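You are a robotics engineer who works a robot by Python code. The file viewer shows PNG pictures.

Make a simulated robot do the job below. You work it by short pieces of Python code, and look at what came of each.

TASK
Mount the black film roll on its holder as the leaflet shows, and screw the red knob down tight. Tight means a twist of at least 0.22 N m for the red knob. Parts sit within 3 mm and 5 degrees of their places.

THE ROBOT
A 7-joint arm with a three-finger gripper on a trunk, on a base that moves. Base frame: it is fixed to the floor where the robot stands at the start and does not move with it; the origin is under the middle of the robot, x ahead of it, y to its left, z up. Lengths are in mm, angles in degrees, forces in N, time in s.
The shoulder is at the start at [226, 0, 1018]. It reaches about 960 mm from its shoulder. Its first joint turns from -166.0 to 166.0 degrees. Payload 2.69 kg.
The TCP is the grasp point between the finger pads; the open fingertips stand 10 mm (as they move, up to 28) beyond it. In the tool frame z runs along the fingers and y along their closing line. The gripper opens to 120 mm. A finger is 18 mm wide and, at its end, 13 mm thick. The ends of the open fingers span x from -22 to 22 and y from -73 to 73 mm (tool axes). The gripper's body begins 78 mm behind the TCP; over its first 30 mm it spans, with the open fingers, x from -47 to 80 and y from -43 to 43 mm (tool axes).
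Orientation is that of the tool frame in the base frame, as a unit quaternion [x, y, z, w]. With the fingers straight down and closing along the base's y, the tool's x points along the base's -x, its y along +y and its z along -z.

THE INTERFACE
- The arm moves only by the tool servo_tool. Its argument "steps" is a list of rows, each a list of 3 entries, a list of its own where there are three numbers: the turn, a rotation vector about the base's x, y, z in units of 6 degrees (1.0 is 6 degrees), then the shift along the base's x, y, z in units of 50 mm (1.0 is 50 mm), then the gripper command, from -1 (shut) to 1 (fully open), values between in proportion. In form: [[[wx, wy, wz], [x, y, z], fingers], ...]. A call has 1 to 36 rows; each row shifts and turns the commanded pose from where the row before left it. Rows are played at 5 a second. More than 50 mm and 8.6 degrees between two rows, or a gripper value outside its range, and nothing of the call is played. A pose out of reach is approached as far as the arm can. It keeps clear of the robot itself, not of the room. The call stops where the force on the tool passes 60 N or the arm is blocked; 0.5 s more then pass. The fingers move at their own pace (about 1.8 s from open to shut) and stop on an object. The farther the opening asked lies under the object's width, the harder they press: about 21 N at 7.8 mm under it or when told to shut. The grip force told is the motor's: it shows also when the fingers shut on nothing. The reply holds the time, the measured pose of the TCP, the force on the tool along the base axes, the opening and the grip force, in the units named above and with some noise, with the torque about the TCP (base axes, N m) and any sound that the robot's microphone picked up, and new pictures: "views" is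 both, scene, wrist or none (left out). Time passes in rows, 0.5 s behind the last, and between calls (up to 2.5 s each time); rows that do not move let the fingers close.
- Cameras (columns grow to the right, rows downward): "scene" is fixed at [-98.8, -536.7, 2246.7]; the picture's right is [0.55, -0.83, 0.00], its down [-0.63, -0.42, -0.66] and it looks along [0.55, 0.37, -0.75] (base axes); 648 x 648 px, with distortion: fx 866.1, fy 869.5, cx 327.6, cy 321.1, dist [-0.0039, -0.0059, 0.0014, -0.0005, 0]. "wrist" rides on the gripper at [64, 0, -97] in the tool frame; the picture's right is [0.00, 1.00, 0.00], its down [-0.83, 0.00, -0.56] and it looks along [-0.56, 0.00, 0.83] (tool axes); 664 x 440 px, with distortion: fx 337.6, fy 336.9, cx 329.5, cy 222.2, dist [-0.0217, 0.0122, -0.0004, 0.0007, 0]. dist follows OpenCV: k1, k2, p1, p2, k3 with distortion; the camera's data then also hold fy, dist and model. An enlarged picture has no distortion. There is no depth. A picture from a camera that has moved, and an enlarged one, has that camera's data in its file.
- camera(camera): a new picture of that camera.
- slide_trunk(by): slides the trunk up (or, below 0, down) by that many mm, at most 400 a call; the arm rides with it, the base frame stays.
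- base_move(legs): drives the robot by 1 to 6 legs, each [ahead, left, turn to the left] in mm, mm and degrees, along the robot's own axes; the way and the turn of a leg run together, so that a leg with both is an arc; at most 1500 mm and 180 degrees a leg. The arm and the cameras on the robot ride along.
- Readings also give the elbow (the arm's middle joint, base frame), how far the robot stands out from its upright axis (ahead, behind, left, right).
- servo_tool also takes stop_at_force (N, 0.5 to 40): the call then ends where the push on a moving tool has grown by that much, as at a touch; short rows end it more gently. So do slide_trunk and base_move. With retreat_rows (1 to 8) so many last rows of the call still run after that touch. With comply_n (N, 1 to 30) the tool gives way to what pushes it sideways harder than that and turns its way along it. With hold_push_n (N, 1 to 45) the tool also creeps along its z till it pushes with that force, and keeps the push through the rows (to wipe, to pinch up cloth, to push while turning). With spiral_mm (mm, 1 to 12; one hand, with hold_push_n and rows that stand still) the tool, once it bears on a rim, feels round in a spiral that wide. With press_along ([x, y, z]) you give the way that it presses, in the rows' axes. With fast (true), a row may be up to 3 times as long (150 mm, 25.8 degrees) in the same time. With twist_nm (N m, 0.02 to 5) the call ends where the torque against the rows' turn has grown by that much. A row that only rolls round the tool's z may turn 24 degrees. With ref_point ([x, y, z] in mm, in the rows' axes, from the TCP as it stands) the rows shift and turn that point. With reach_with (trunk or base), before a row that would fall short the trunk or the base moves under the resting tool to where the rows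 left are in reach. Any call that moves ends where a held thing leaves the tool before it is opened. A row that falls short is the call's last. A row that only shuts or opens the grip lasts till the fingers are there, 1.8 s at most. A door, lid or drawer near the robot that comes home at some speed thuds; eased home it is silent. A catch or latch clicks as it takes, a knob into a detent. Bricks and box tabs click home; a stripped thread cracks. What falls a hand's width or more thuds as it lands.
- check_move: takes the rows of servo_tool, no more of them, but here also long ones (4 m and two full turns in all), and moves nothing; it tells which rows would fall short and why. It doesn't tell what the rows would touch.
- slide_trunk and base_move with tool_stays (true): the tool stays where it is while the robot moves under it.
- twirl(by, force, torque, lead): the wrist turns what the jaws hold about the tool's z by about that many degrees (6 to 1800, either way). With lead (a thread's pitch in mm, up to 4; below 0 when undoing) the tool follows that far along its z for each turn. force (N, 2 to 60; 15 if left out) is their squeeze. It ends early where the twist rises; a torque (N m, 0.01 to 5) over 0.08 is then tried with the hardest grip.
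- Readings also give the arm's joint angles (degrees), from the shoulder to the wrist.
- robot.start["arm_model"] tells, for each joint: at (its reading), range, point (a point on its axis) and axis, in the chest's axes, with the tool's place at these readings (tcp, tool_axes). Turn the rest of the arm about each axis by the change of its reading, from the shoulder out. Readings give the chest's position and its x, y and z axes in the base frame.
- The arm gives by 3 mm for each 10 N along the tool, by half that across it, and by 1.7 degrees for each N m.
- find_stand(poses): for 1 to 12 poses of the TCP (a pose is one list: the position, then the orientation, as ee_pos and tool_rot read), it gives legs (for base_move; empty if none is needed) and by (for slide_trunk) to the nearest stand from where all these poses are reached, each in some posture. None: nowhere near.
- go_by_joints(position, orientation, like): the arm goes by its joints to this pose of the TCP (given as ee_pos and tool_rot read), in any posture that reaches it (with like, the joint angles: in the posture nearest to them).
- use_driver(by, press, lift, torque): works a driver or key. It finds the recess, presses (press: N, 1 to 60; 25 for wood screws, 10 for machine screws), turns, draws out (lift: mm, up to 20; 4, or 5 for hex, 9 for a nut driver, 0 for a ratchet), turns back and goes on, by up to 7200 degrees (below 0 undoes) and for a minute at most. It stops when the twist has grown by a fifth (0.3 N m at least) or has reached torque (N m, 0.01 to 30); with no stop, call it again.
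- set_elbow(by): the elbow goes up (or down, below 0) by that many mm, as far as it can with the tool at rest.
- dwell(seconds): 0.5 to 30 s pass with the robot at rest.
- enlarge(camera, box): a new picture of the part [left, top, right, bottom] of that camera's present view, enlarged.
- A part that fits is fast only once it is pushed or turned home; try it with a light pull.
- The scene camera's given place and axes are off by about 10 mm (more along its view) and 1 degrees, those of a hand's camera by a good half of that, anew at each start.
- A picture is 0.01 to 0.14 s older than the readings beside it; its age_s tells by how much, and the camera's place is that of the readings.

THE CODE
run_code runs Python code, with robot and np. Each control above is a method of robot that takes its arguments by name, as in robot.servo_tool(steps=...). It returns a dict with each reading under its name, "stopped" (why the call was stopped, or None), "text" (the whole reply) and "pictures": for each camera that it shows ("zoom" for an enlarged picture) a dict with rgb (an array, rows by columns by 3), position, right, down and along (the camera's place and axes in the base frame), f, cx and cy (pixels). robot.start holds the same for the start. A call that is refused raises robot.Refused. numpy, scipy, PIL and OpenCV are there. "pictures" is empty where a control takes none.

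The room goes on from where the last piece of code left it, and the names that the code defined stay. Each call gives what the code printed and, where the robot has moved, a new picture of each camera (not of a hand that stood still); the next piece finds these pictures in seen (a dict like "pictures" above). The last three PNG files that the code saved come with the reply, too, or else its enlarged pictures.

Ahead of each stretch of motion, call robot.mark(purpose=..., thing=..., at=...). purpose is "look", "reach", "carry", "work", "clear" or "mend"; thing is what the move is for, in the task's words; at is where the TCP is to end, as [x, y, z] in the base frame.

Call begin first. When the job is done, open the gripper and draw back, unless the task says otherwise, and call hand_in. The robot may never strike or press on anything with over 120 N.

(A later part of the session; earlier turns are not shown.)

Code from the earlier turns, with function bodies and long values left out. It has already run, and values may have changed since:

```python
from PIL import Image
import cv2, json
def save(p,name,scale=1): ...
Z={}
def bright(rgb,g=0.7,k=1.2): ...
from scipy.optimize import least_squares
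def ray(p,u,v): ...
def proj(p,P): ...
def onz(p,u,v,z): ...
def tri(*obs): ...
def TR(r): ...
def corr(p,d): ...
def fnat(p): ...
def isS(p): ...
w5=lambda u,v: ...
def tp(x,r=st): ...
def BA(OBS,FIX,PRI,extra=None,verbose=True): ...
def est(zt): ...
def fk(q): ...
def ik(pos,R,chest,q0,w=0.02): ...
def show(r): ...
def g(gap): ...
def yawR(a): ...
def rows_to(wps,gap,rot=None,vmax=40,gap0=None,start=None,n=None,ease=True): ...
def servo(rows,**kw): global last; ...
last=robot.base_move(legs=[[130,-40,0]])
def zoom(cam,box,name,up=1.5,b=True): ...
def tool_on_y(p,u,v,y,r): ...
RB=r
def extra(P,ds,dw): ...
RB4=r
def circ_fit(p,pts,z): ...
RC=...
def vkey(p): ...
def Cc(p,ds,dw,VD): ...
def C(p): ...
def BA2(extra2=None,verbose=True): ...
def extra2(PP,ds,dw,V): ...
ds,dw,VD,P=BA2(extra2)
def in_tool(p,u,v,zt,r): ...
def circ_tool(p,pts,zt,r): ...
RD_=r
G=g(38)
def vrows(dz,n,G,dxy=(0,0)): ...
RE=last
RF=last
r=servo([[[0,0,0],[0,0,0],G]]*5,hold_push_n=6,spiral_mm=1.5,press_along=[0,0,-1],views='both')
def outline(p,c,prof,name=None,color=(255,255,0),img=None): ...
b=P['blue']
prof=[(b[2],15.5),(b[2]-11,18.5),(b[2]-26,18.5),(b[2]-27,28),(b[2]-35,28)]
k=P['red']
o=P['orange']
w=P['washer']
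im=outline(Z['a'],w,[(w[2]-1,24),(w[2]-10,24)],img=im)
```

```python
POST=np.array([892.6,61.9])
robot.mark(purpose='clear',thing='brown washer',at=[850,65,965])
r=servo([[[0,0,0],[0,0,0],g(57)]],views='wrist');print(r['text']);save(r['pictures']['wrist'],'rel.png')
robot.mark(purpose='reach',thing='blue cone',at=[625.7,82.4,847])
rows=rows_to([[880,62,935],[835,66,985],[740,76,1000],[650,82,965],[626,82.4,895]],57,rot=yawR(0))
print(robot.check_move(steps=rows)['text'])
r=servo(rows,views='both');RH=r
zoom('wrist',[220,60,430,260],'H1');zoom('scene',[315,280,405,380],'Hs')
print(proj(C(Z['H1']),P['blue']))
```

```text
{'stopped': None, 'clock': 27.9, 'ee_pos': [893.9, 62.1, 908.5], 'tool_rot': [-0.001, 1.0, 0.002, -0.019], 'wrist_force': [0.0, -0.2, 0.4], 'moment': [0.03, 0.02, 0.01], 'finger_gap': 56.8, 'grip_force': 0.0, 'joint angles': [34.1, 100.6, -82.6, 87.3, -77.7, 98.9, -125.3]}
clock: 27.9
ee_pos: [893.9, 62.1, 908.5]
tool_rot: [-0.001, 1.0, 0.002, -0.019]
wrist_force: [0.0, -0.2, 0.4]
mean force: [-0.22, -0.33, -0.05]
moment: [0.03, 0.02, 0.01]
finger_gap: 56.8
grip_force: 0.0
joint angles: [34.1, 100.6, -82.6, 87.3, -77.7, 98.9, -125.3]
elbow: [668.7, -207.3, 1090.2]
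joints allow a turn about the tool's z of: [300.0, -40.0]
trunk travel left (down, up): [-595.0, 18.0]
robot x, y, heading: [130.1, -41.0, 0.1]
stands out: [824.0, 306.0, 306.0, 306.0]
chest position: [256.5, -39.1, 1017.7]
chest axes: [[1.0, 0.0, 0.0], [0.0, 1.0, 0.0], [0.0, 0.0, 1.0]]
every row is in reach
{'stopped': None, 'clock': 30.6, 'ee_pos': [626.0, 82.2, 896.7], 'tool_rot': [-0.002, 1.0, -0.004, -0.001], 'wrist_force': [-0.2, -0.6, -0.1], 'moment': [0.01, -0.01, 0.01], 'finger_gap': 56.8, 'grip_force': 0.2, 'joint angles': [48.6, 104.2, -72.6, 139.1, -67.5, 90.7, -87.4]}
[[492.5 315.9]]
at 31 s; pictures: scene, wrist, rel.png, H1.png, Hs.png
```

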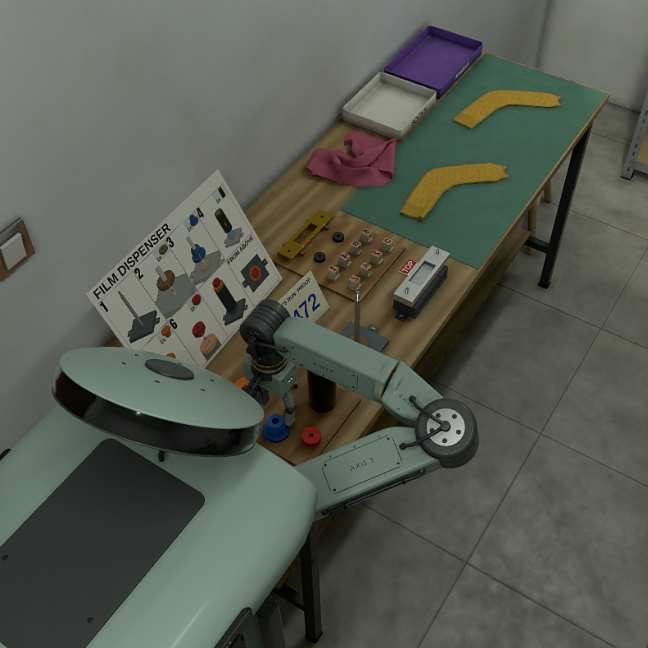

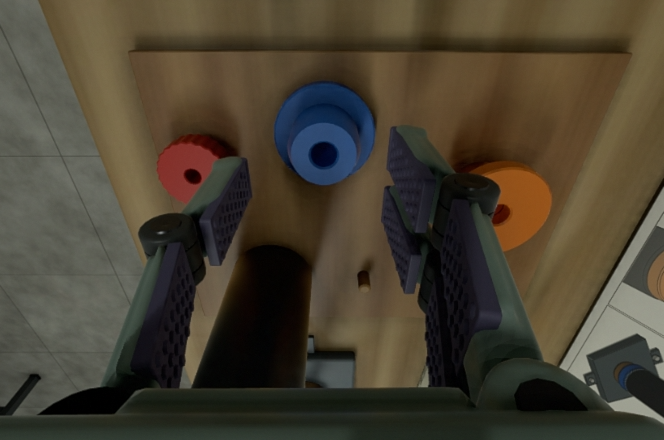

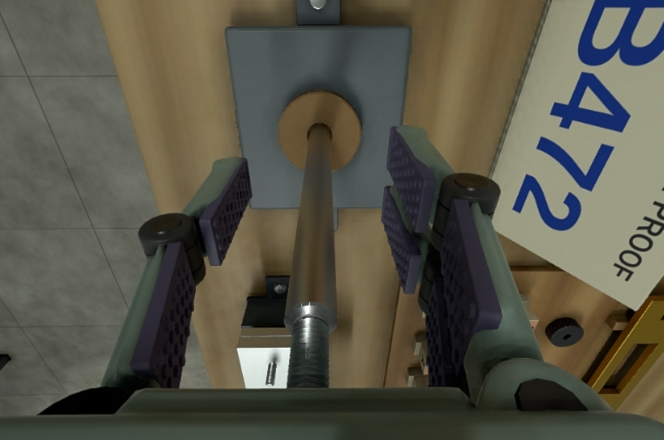

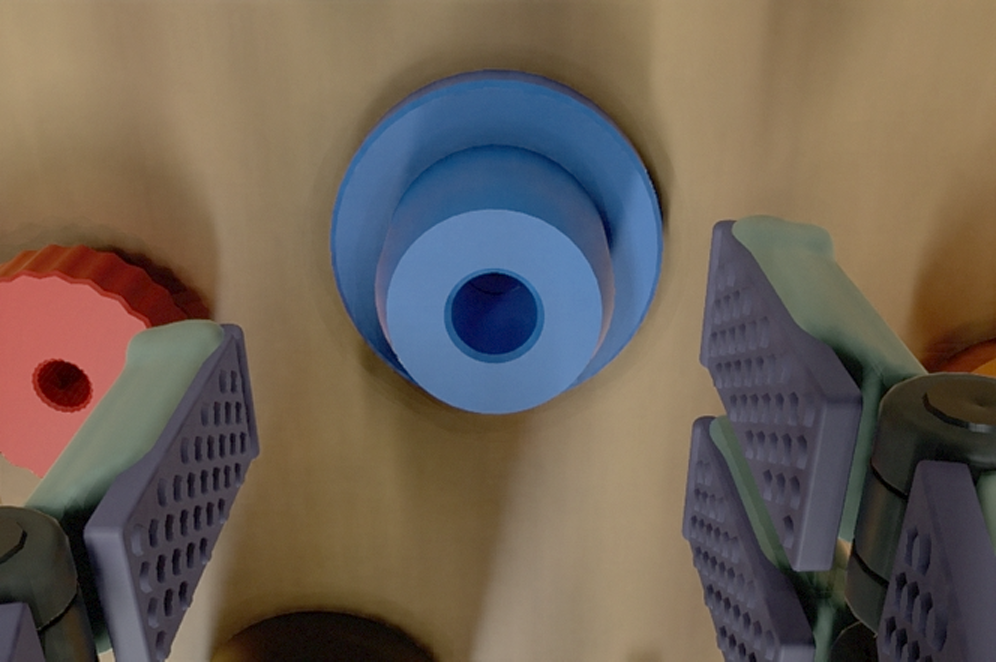

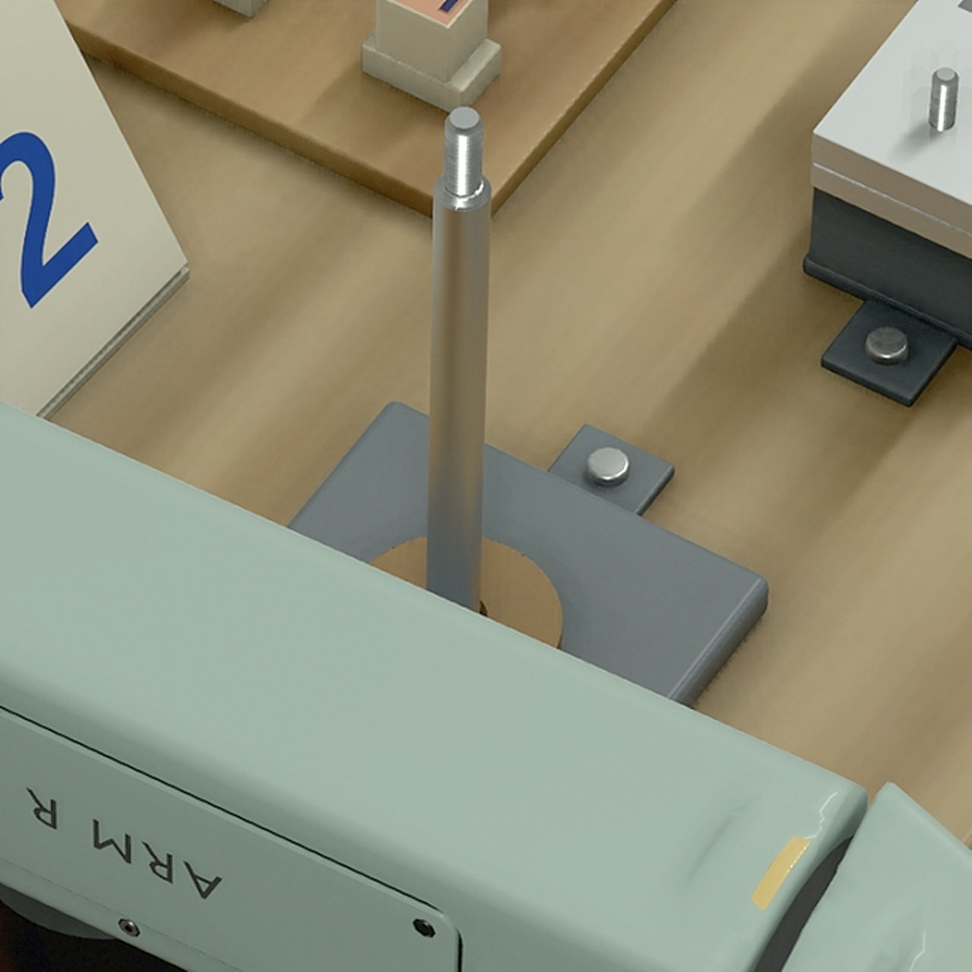

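```python
zoom('wrist',[130,40,650,330],'H2')
bl=onz(C(Z['H1']),494,316,842.5);print(bl, onz(C(Z['H1']),62,385,828.3))
rows=rows_to([[bl[0],bl[1],870],[bl[0],bl[1],847]],50,gap0=57,rot=yawR(0),vmax=18)
r=servo(rows,views='none')
e=np.array([bl[0],bl[1],847])-r['ee_pos'];print(e)
G=g(25)
r=servo([[[0,0,0],(e/50).tolist(),g(45)],[[0,0,0],[0,0,0],G]],views='wrist');RI=r
zoom('wrist',[220,100,430,280],'I1')
```

```text
[625.8  82.6 842.5] [644.1   9.9 828.3]
{'stopped': None, 'clock': 31.5, 'ee_pos': [625.0, 82.5, 846.1], 'tool_rot': [0.002, 1.0, 0.002, -0.002], 'wrist_force': [0.9, -0.5, 1.5], 'moment': [0.0, 0.01, 0.01], 'finger_gap': 49.6, 'grip_force': 0.0, 'joint angles': [48.4, 101.2, -80.9, 141.8, -76.0, 86.5, -85.8]}
[0.8 0.1 0.9]
{'stopped': None, 'clock': 32.4, 'ee_pos': [626.6, 81.9, 846.6], 'tool_rot': [0.002, 1.0, 0.002, -0.001], 'wrist_force': [0.2, -0.2, 1.7], 'moment': [-0.03, -0.01, 0.03], 'finger_gap': 36.3, 'grip_force': 20.5, 'joint angles': [48.3, 101.2, -80.8, 141.7, -75.8, 86.6, -85.8]}
at 32 s; pictures: scene, wrist, H2.png, I1.png
```

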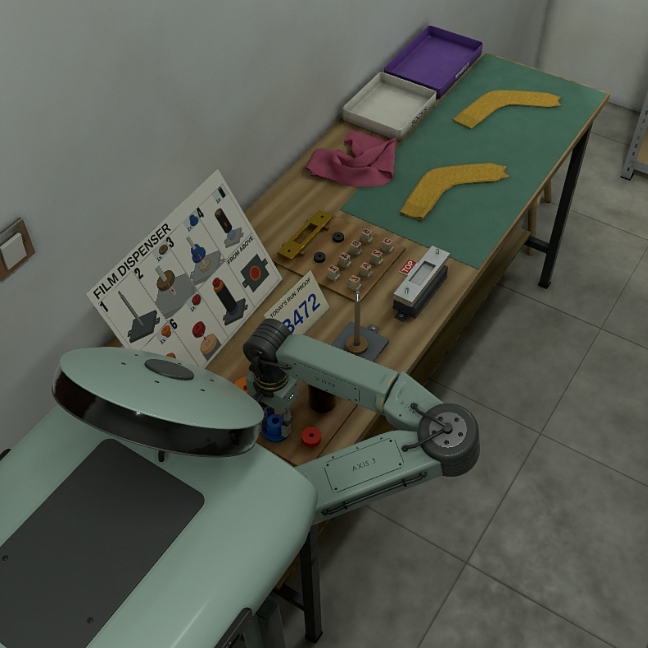

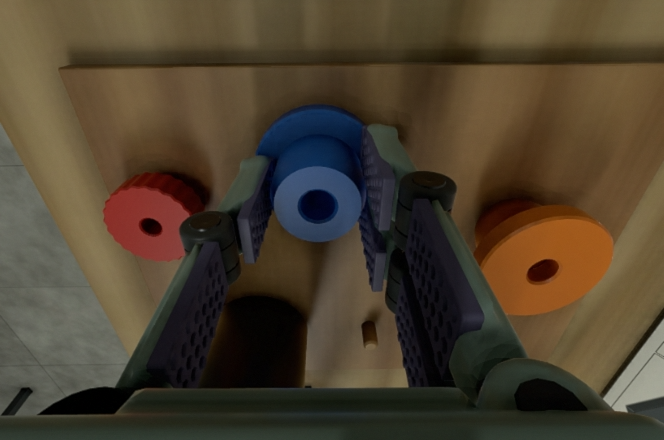

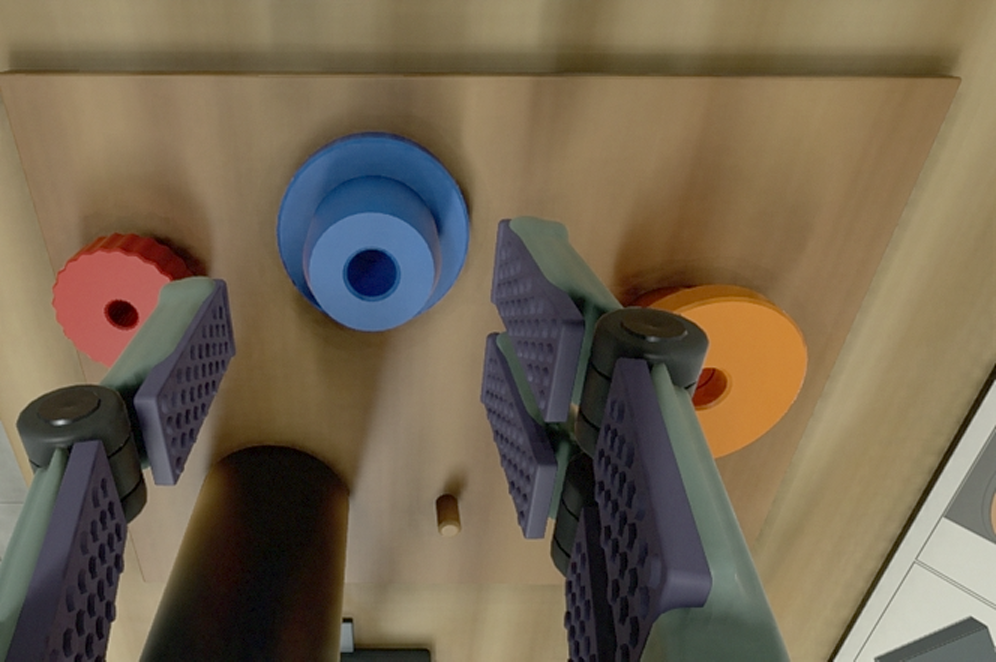

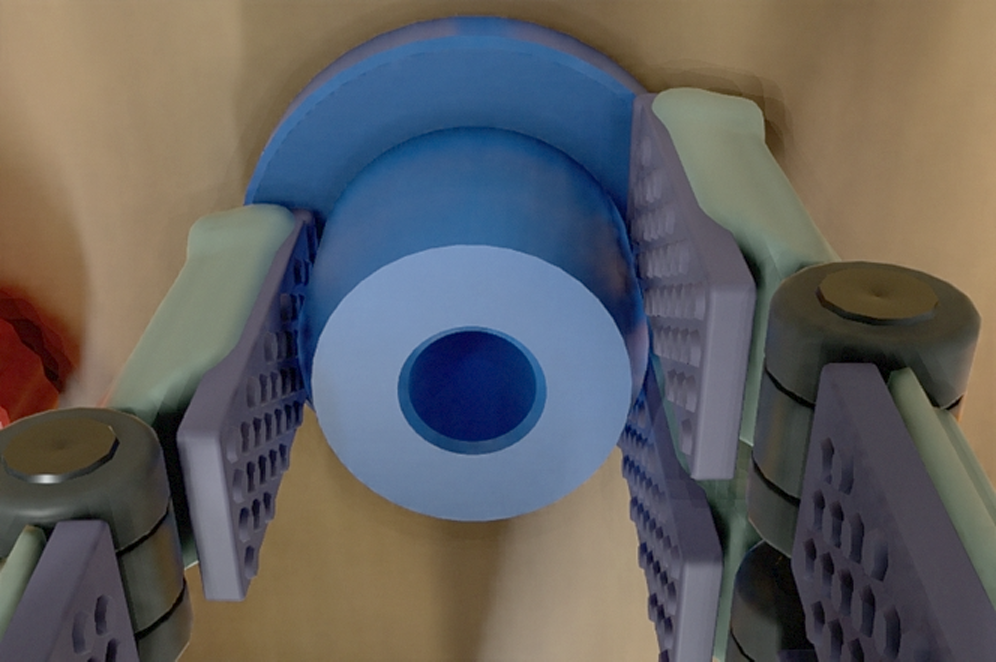

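```python
zoom('wrist',[460,190,630,330],'I2');zoom('wrist',[90,160,230,275],'I3')
for zt in (3,4,5): print(zt,circ_tool(Z['I1'],[(472,245),(312,380),(632,380),(472,521)],zt,RI),circ_tool(Z['I1'],[(472,326),(398,389),(546,389),(472,455)],zt,RI))
hb=circ_tool(Z['I1'],[(472,326),(398,389),(546,389),(472,455)],4,RI)
print('hub base',in_tool(Z['I1'],475,127,30,RI),'flange',in_tool(Z['I1'],475,15,39,RI))
robot.mark(purpose='carry',thing='blue cone',at=[893,62,908])
tgt=np.r_[POST[0]+hb[0],POST[1]-hb[1],1027];print(tgt)
rows=rows_to([[627,82,900],[650,82,990],[760,73,1036],[872,63,1040],tgt],25,rot=yawR(0))
print(robot.check_move(steps=rows)['text'])
r=servo(rows+[[[0,0,0],[0,0,0],G]],views='both');RJ=r
zoom('wrist',[230,40,410,250],'J1');zoom('scene',[325,255,390,320],'Js')
```

```text
3 [ 1.9  0.7 15.7] [1.9 0.7 7.3]
4 [ 1.3  0.7 15.9] [1.3 0.6 7.4]
5 [ 0.7  0.6 16. ] [0.7 0.6 7.5]
hub base [19.5  0.8 30. ] flange [29.1  0.8 39. ]
[ 893.9   61.3 1027. ]
every row is in reach
{'stopped': None, 'clock': 35.4, 'ee_pos': [894.4, 61.5, 1027.1], 'tool_rot': [0.002, 1.0, 0.0, 0.0], 'wrist_force': [0.2, 0.2, -0.7], 'moment': [0.03, -0.02, 0.01], 'finger_gap': 36.3, 'grip_force': 21.3, 'joint angles': [31.7, 109.1, -75.0, 79.3, -73.1, 107.6, -127.0]}
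at 35 s; pictures: scene, wrist, I3.png, J1.png, Js.png
```

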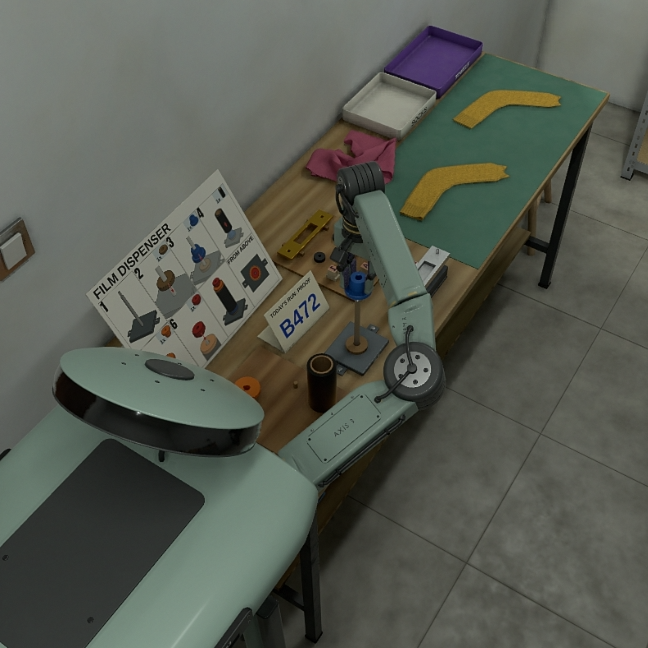

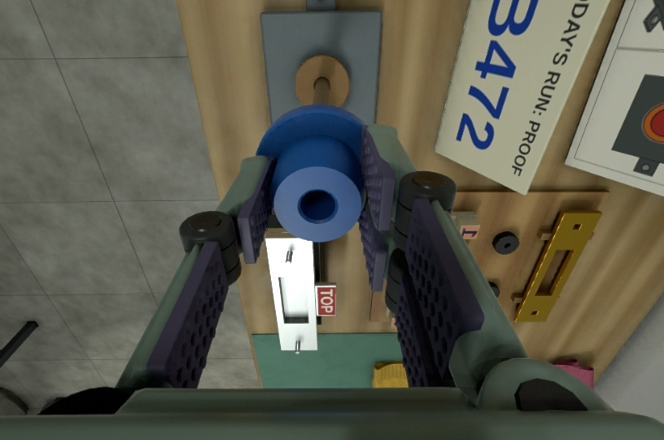

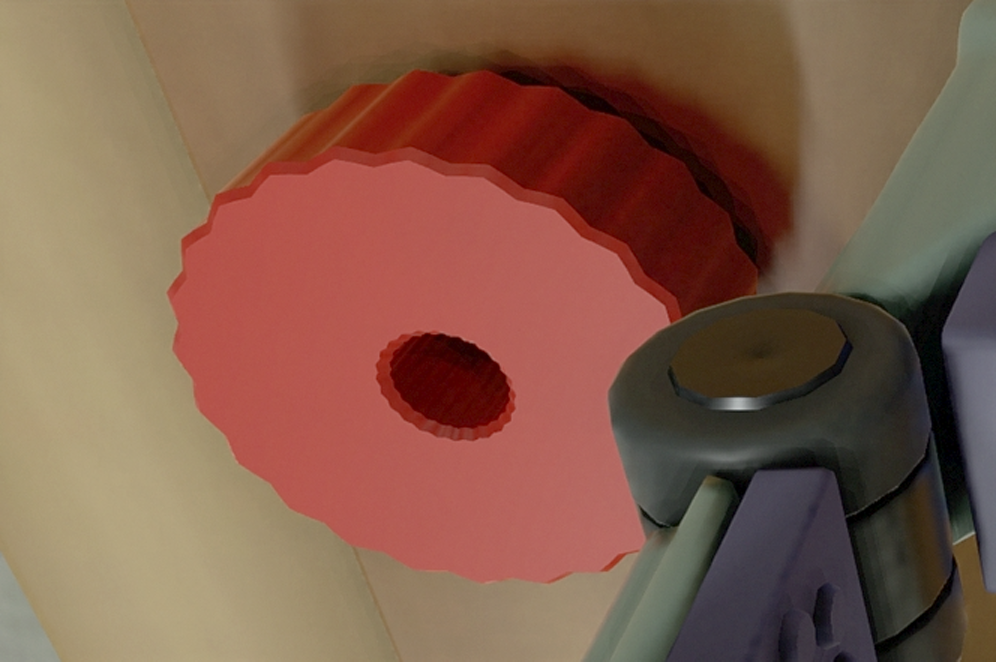

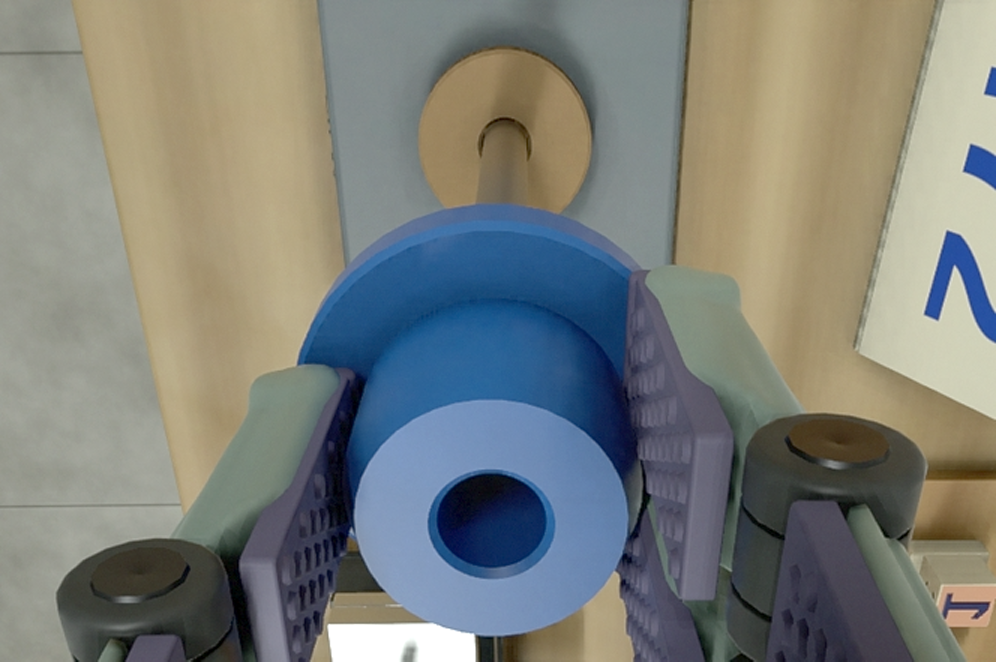

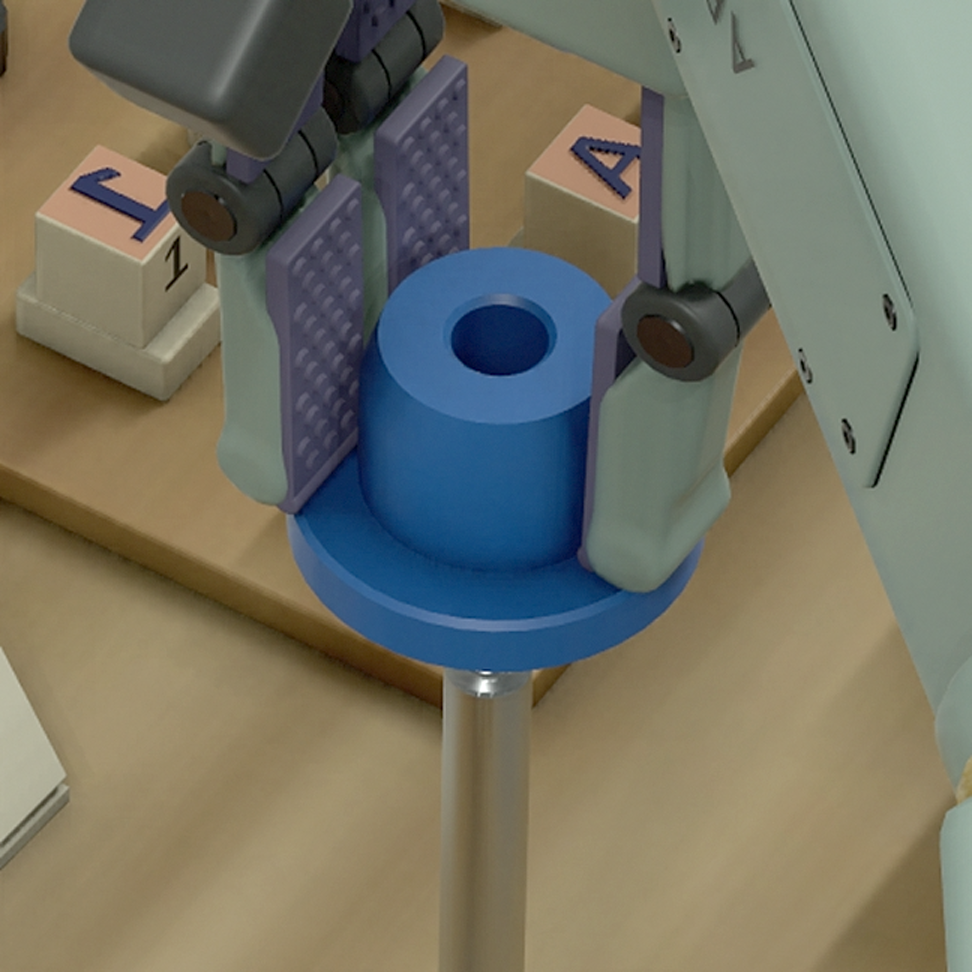

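```python
with np.printoptions(precision=2):
    print('blue',tri((C(Z['J1']),491.5,523),(C(Z['Js']),500.5,335.5)))
    print('tip E',tri((C(Z['E1']),473.5,506),(C(Z['Es']),492,391)))
    print('tip F',tri((C(Z['F1']),457.5,522),(C(Z['Fs']),492,391)))
    print('tip G',tri((C(Z['G1']),463.5,494),(C(Z['Fs']),492,391)))
    print('base J',onz(C(Z['J1']),505,142,821))
    print(proj(C(Z['Js']),np.array([[*P['tip'][:2],z] for z in (1023,982,958,900)])))
    for z in (1022,1023,1024): print(z,onz(C(Z['J1']),491.5,523,z),onz(C(Z['Js']),500.5,335.5,z))
```

```text
blue (array([ 894.09,   61.46, 1022.33]), [0.3, 0.3])
tip E (array([892.81,  61.55, 980.85]), [0.4, 0.4])
tip F (array([892.22,  60.67, 982.6 ]), [0.2, 0.2])
tip G (array([892.07,  60.83, 982.33]), [0.1, 0.1])
base J [890.83  61.17 821.  ]
[[491.97 344.7 ]
 [487.61 555.86]
 [485.13 675.97]
 [479.35 956.12]]
1022 [ 893.98   61.55 1022.  ] [ 894.69   61.59 1022.  ]
1023 [ 893.4    61.58 1023.  ] [ 893.88   61.1  1023.  ]
1024 [ 892.81   61.61 1024.  ] [ 893.07   60.61 1024.  ]
at 35 s; pictures: none, as the robot has not moved
```

```python
with np.printoptions(precision=2):
    for n,rr in dict(C1=RC,D1=RD_,E1=RE,F1=RF,H1=RH,I1=RI,J1=RJ,B1=RB,B4=RB4).items():
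        p0,R0=TR(rr);p=Z[n];Rc=np.array([p['right'],p['down'],p['along']]).T
        print(n,R0.T@(p['position']-p0),(R0.T@Rc)[:,2]*100,(R0.T@Rc)[:,0]*100)
    for i in range(4):
        p=robot.camera(camera='wrist')['pictures']['wrist'];print(p['position'],p['along']*100)
```

```text
C1 [ 63.81  -0.18 -96.33] [-55.45   0.44  83.22] [  0.66 100.    -0.09]
D1 [ 65.01  -1.36 -97.45] [-55.63   0.17  83.11] [ 0.55 99.99  0.17]
E1 [ 64.12   0.22 -96.06] [-55.64   0.01  83.09] [ 0.29 99.99  0.18]
F1 [ 63.15  -1.74 -95.98] [-55.64   0.31  83.1 ] [ 0.82 99.99  0.17]
H1 [ 64.2   -1.61 -95.36] [-55.55   0.15  83.15] [  0.41 100.     0.08]
I1 [ 65.39   0.12 -95.77] [-55.7    0.14  83.06] [  0.25 100.     0.  ]
J1 [ 64.7   -0.36 -95.9 ] [-55.6    0.1   83.11] [  0.45 100.     0.19]
B1 [ 63.99  -0.08 -96.65] [-55.63   0.25  83.09] [  0.46 100.     0.01]
B4 [ 64.29  -0.35 -97.44] [-55.58   0.12  83.13] [  0.46 100.     0.15]
[ 829.7   61.4 1123. ] [ 55.6   -0.12 -83.11]
[ 829.7   61.4 1123. ] [ 55.6   -0.12 -83.11]
[ 829.7   61.4 1123. ] [ 55.6   -0.12 -83.11]
[ 829.7   61.4 1123. ] [ 55.6   -0.12 -83.11]
at 35 s; pictures: none, as the robot has not moved
```

```python
rows=[[[0,0,0],[-1.5/50,-0.1/50,-2/50],G]]+vrows(-116,24,G)
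r=servo(rows,stop_at_force=8,views='both');RK=r
zoom('wrist',[260,140,380,260],'K1');zoom('scene',[325,265,390,330],'Ks')
```

```text
{'stopped': None, 'clock': 40.8, 'ee_pos': [892.0, 61.8, 909.0], 'tool_rot': [0.003, 1.0, 0.001, 0.001], 'wrist_force': [0.1, 0.3, -0.5], 'moment': [0.01, 0.01, -0.01], 'finger_gap': 36.3, 'grip_force': 21.0, 'joint angles': [35.1, 100.2, -81.6, 89.8, -79.8, 98.3, -123.5]}
at 41 s; pictures: scene, wrist, K1.png, Ks.png
```

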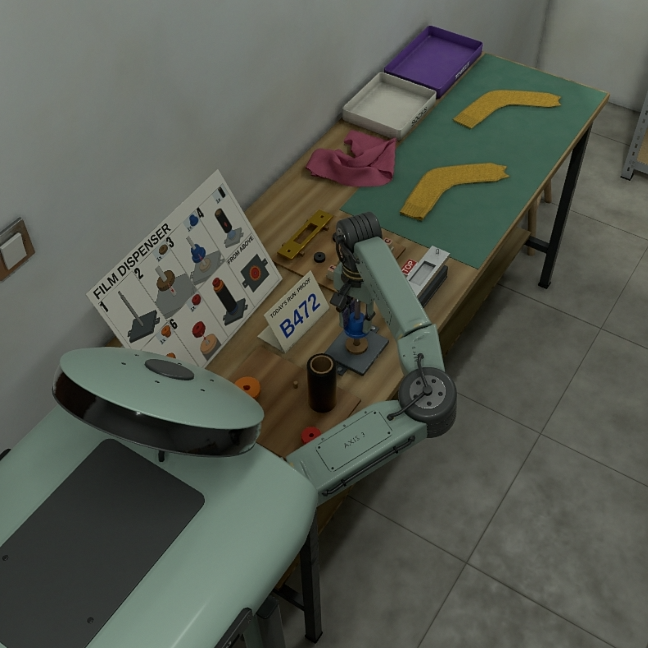

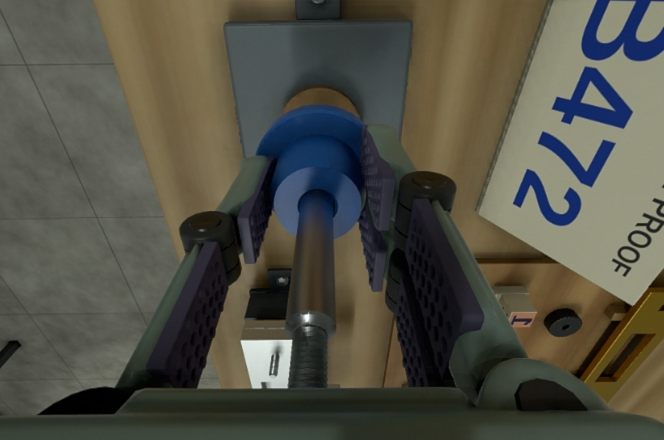

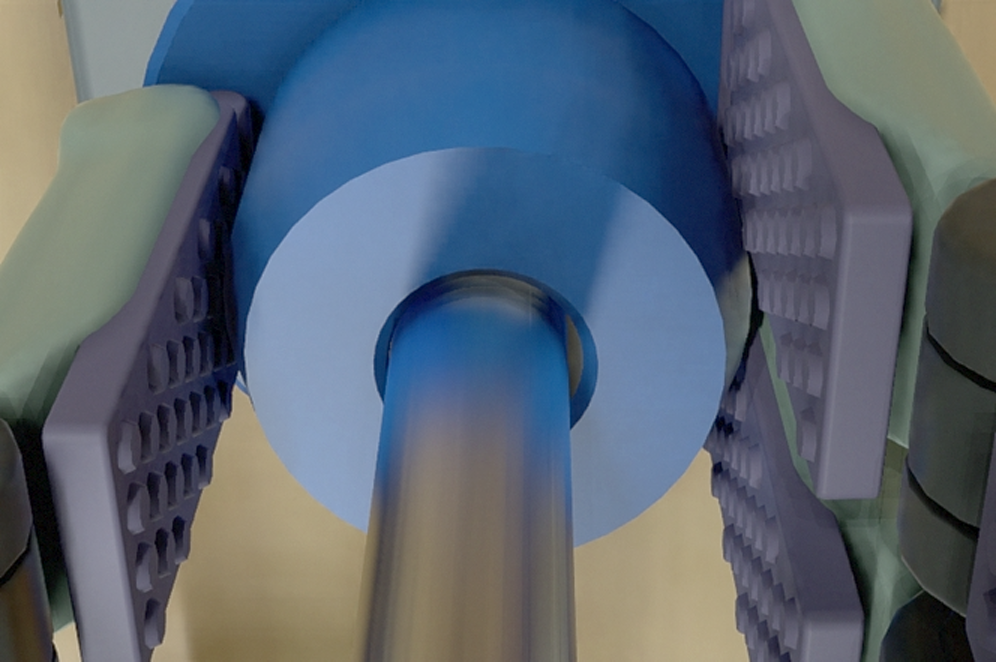

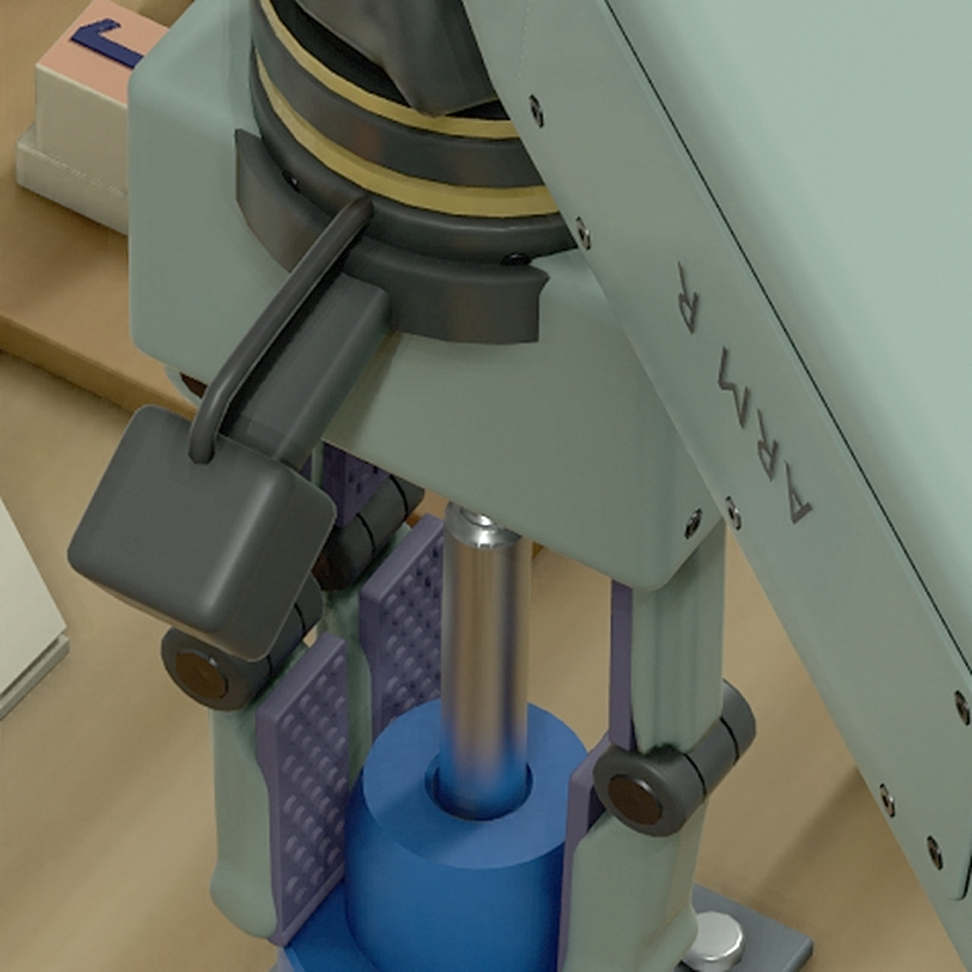

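```python
robot.mark(purpose='clear',thing='blue cone',at=[835,55,985])
r=servo([[[0,0,0],[0,0,0],g(47)]],views='wrist');print([l for l in r['text'].split('\n') if 'sound' in l or 'heard' in l]);save(r['pictures']['wrist'],'rel.png')
robot.mark(purpose='reach',thing='black film roll',at=[734.6,43.9,922])
rows=rows_to([[880,61,937],[835,55,985],[770,47,1000],[738,44,987],[734.6,43.9,972]],80,gap0=55,rot=yawR(0),vmax=34)
print(robot.check_move(steps=rows)['text'])
r=servo(rows,views='both');RL=r
zoom('wrist',[200,70,460,280],'L1');zoom('scene',[315,280,405,380],'Ls')
print(proj(C(Z['L1']),P['roll']))
```

```text
{'stopped': None, 'clock': 41.6, 'ee_pos': [891.9, 61.9, 909.0], 'tool_rot': [-0.001, 1.0, 0.0, 0.0], 'wrist_force': [0.6, -0.4, 0.0], 'moment': [0.02, 0.01, -0.01], 'finger_gap': 47.0, 'grip_force': 0.1, 'joint angles': [35.1, 100.2, -81.5, 89.8, -79.8, 98.4, -124.0]}
[]
every row is in reach
{'stopped': None, 'clock': 44.0, 'ee_pos': [734.3, 44.3, 971.8], 'tool_rot': [0.001, 1.0, -0.001, 0.004], 'wrist_force': [-0.3, -0.1, 0.7], 'moment': [0.0, -0.01, -0.03], 'finger_gap': 83.1, 'grip_force': 0.6, 'joint angles': [50.1, 104.9, -68.2, 118.4, -66.5, 101.1, -106.5]}
[[467.8 294.5]]
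at 44 s; pictures: scene, wrist, rel.png, L1.png, Ls.png
```

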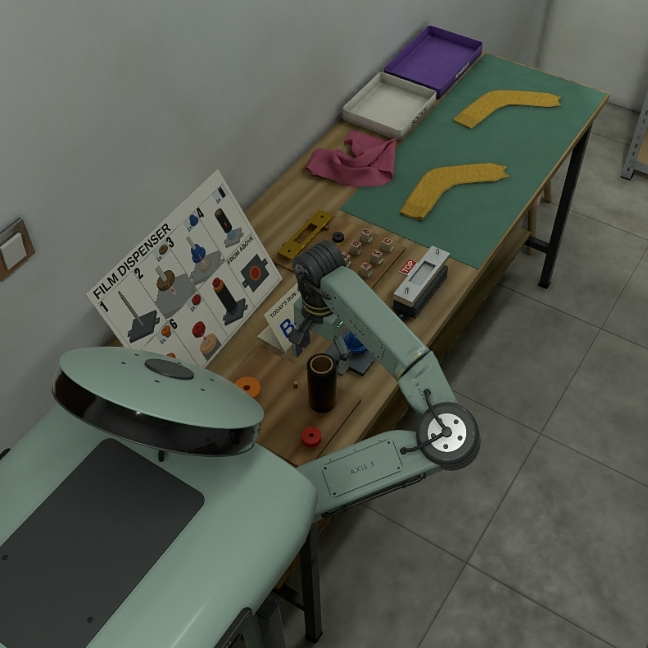

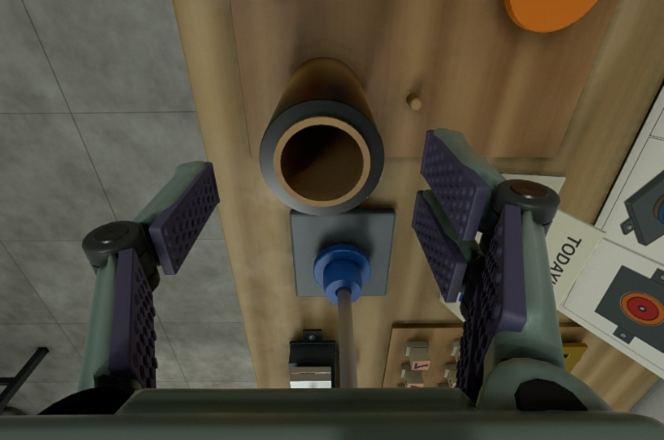

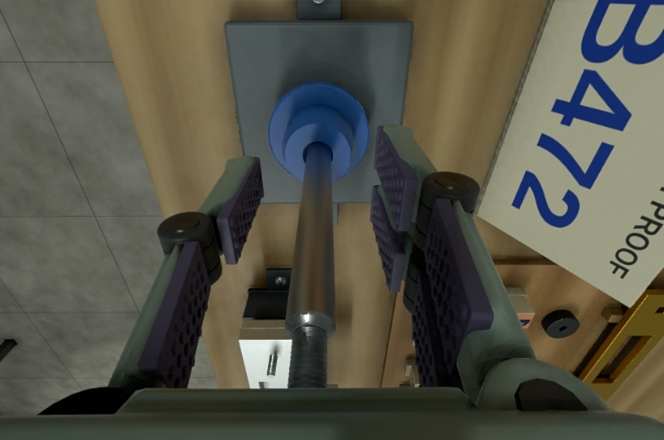

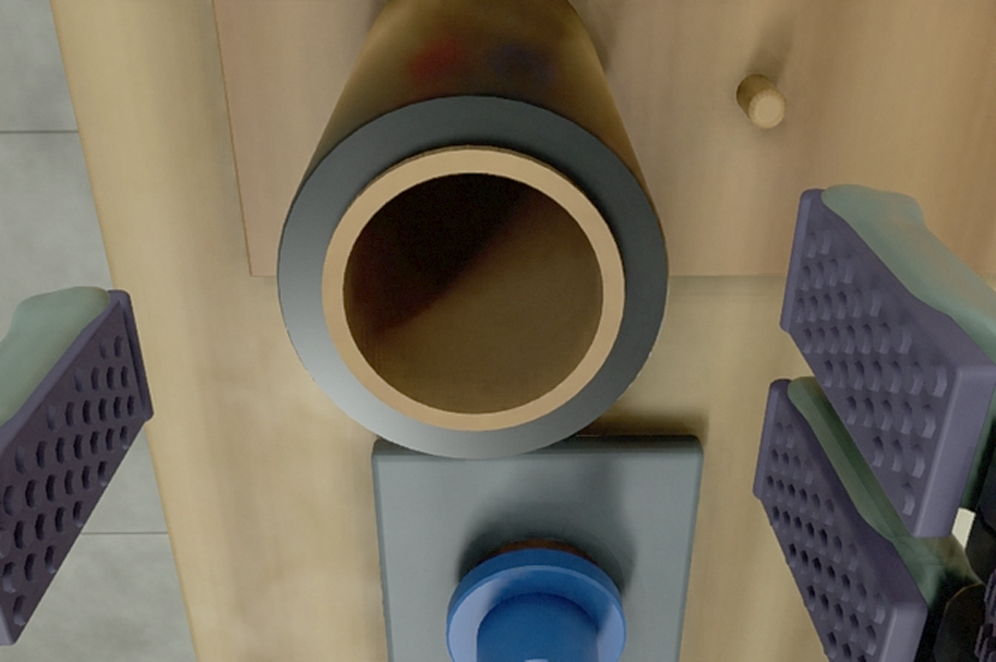

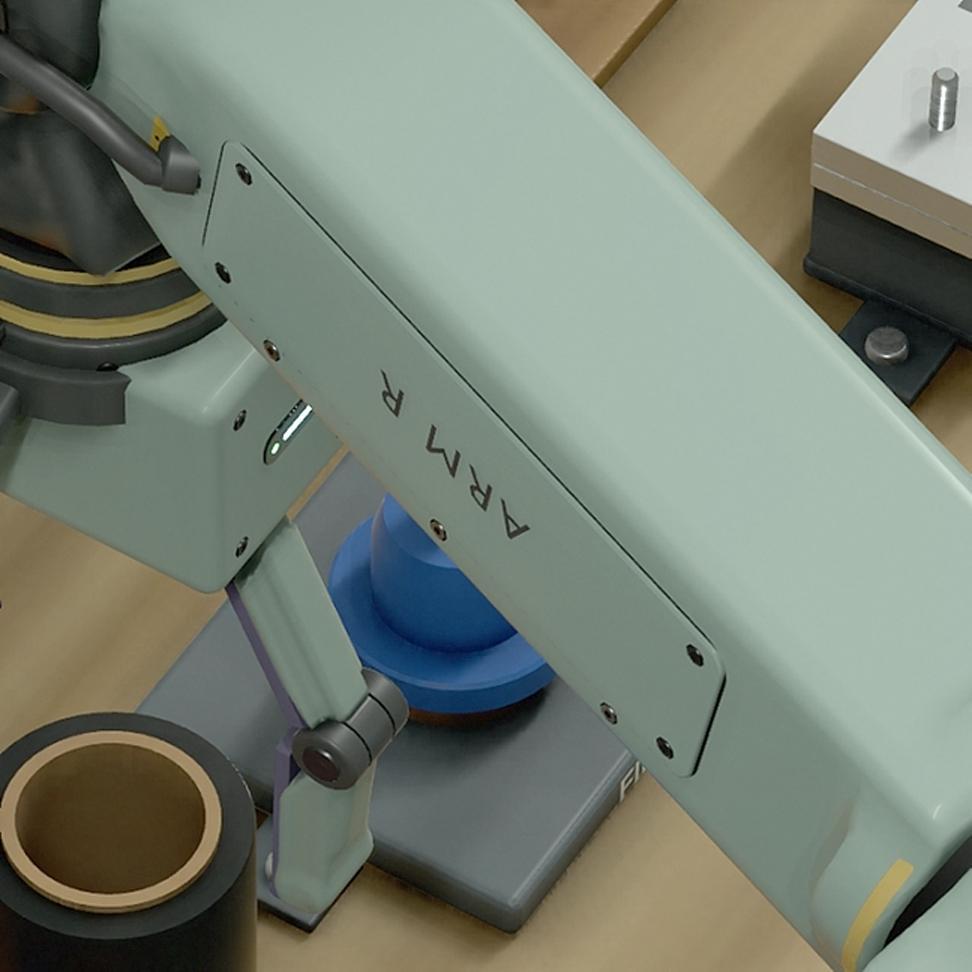

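```python
for z in (928,930,932): print(z,circ_fit(Z['L1'],[(473,173),(343,288),(603,288),(473,414)],z)[0],circ_fit(Z['L1'],[(473,96),(277,280),(668,275),(473,458)],z-2)[0],onz(C(Z['Ls']),110,817,z))
rc=circ_fit(Z['L1'],[(473,173),(343,288),(603,288),(473,414)],930)[0]
tgt=np.array([rc[0],rc[1],921.5])
print(robot.check_move(steps=[[[0,0,0],((np.array([892,62,1110])-last['ee_pos'])/50).tolist(),0]])['text'])
rows=rows_to([[rc[0],rc[1],950],tgt],70,gap0=80,rot=yawR(0),vmax=18)
r=servo(rows,views='none')
e=tgt-r['ee_pos'];print(e)
G=g(44)
r=servo([[[0,0,0],(e*0.7/50).tolist(),g(64)],[[0,0,0],[0,0,0],G]],views='both');RM=r
zoom('wrist',[190,100,450,340],'M1')
```

```text
928 [736.6  44.6  19.5] [736.5  44.6  29.4] [737.   45.7 928. ]
930 [735.7  44.7  19.2] [735.6  44.6  29. ] [735.7  44.8 930. ]
932 [734.8  44.7  19. ] [734.7  44.6  28.6] [734.4  44.  932. ]
every row is in reach
{'stopped': None, 'clock': 45.1, 'ee_pos': [736.2, 43.7, 923.3], 'tool_rot': [0.001, 1.0, -0.001, 0.0], 'wrist_force': [-0.9, 0.2, 0.1], 'moment': [-0.02, -0.02, 0.01], 'finger_gap': 70.5, 'grip_force': 0.1, 'joint angles': [50.2, 101.3, -73.7, 121.4, -71.6, 97.7, -105.8]}
[-0.5  1.  -1.8]
{'stopped': None, 'clock': 45.9, 'ee_pos': [735.8, 45.5, 920.7], 'tool_rot': [0.001, 1.0, 0.0, 0.0], 'wrist_force': [-0.9, 0.7, 0.2], 'moment': [-0.01, 0.0, 0.04], 'finger_gap': 55.9, 'grip_force': 20.3, 'joint angles': [50.2, 101.3, -73.8, 121.6, -71.7, 97.6, -105.7]}
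at 46 s; pictures: scene, wrist, M1.png
```

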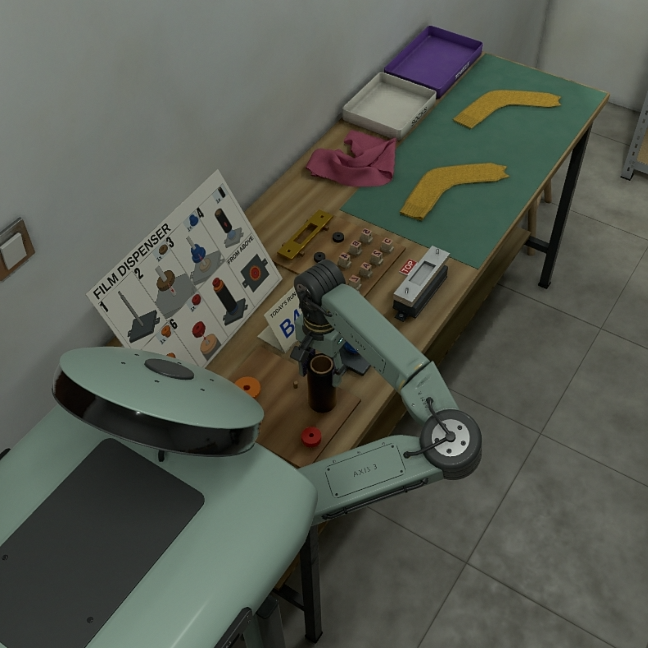

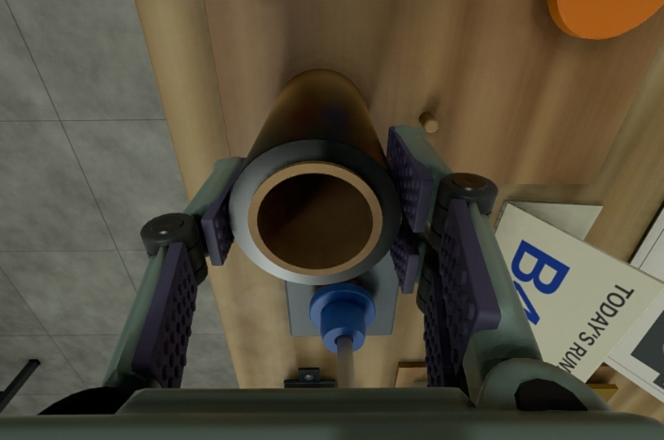

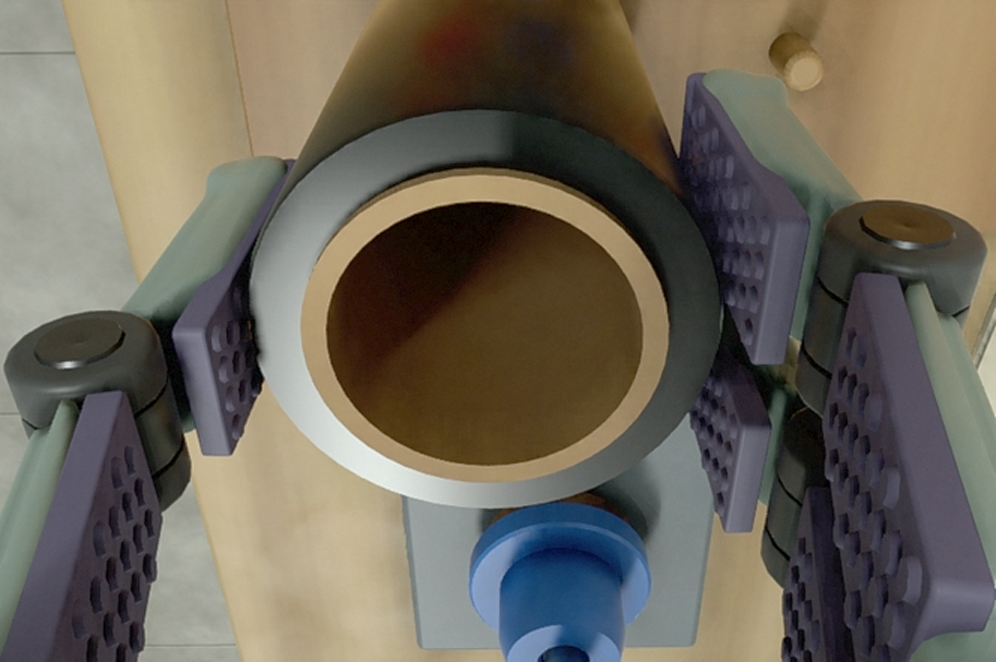

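```python
MOUNT=dict(position=np.array([64.2,-0.3,-96.6]),right=np.array([0.0048,1,0.0011]),along=np.array([-0.556,0.0018,0.8311]))
MOUNT['down']=np.cross(MOUNT['along'],MOUNT['right'])
def T(p):
    q=dict(p);q.update(MOUNT);return corr(q,dw)
def circ_T(p,pts,zt):
    X=np.array([onz(T(p),u,v,zt)[:2] for u,v in pts]);s=least_squares(lambda c:np.linalg.norm(X-c[:2],axis=1)-c[2],np.r_[X.mean(0),10]);return s.x
for zt in(-10,-9,-8): print(zt,circ_T(Z['M1'],[(484,202),(327,329),(642,329),(484,465)],zt))
print('washer',circ_T(Z['C1'],[(453,205),(390,262),(516,262),(453,320)],20),'blue',circ_T(Z['I1'],[(472,326),(398,389),(546,389),(472,455)],4))
hr=circ_T(Z['M1'],[(484,202),(327,329),(642,329),(484,465)],-9.3)
POST=np.array([891.8,61.9]);xy=np.array([POST[0]+hr[0],POST[1]-hr[1]]);print(xy)
robot.mark(purpose='carry',thing='black film roll',at=[xy[0],xy[1],945])
rows=rows_to([[737,45.5,990],[760,48,1070],[815,54,1112],[870,60,1116],[xy[0]-1,xy[1],1106],[*xy,1080],[*xy,980]],44,rot=yawR(0),vmax=30)
print(len(rows),robot.check_move(steps=rows)['text'])
pp=np.array(last['ee_pos'])+np.cumsum([np.array(x[1])*50 for x in rows],axis=0);print(pp)
```

```text
-10 [ 0.9 -0.4 18.9]
-9 [ 0.2 -0.4 19.1]
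-8 [-0.5 -0.4 19.3]
washer [ 0.2 -0.4  7.4] blue [-0.2  0.2  7.4]
[892.2  62.3]
16 every row is in reach
[[ 735.8   45.5  934.1]
 [ 736.2   45.5  959. ]
 [ 736.9   45.5  988. ]
 [ 740.7   45.9 1017.7]
 [ 749.5   46.8 1047.1]
 [ 761.1   48.1 1071.8]
 [ 780.9   50.3 1094.2]
 [ 807.3   53.2 1110.1]
 [ 835.    56.2 1114.3]
 [ 864.8   59.4 1116. ]
 [ 891.2   62.3 1105.9]
 [ 892.2   62.3 1076.5]
 [ 892.2   62.3 1047.3]
 [ 892.2   62.3 1018. ]
 [ 892.2   62.3  993.2]
 [ 892.2   62.3  980. ]]
at 46 s; pictures: scene, wrist
```

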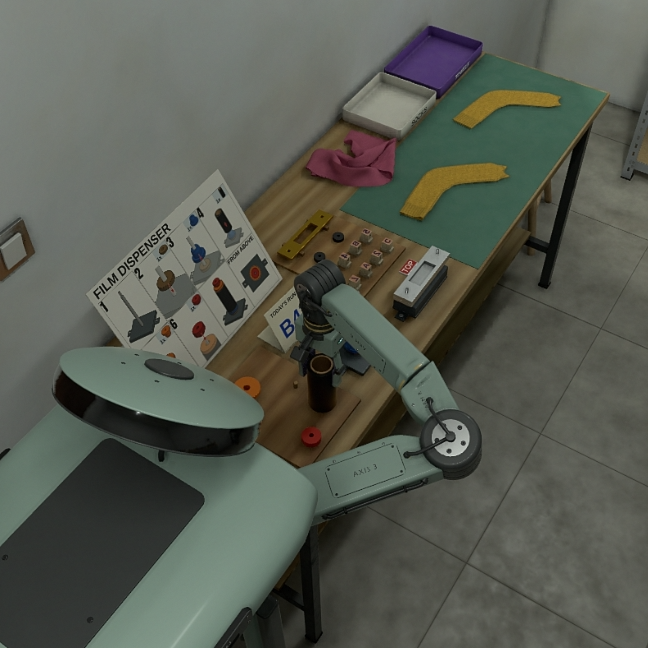

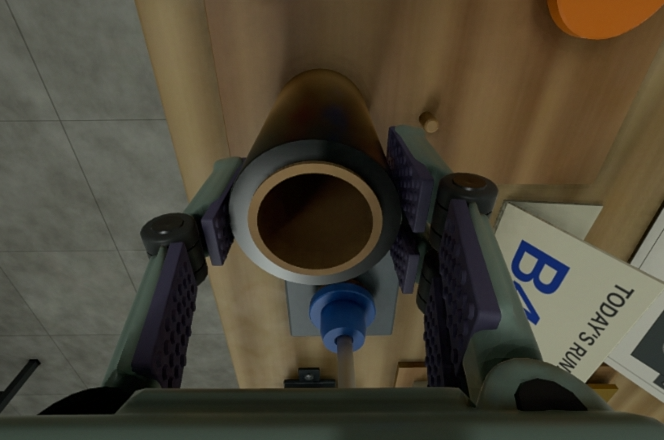

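```python
POST=np.array([892.4,61.6]);xy=np.array([POST[0]+hr[0],POST[1]-hr[1]]);print(xy)
rows=rows_to([[737,45.5,990],[760,48,1070],[815,54,1112],[870,60,1116],[*xy,1108]],44,rot=yawR(0),vmax=34)
r=servo(rows,views='both');RN=r
zoom('wrist',[190,30,450,310],'N1');zoom('scene',[310,215,410,345],'Ns')
```

```text
[892.8  62. ]
{'stopped': None, 'clock': 48.6, 'ee_pos': [892.1, 60.5, 1109.2], 'tool_rot': [0.0, 1.0, 0.0, -0.001], 'wrist_force': [-0.3, 0.6, -1.0], 'moment': [0.02, -0.05, -0.01], 'finger_gap': 55.9, 'grip_force': 21.4, 'joint angles': [27.6, 115.7, -72.1, 67.8, -70.7, 115.0, -131.3]}
at 49 s; pictures: scene, wrist, N1.png, Ns.png
```

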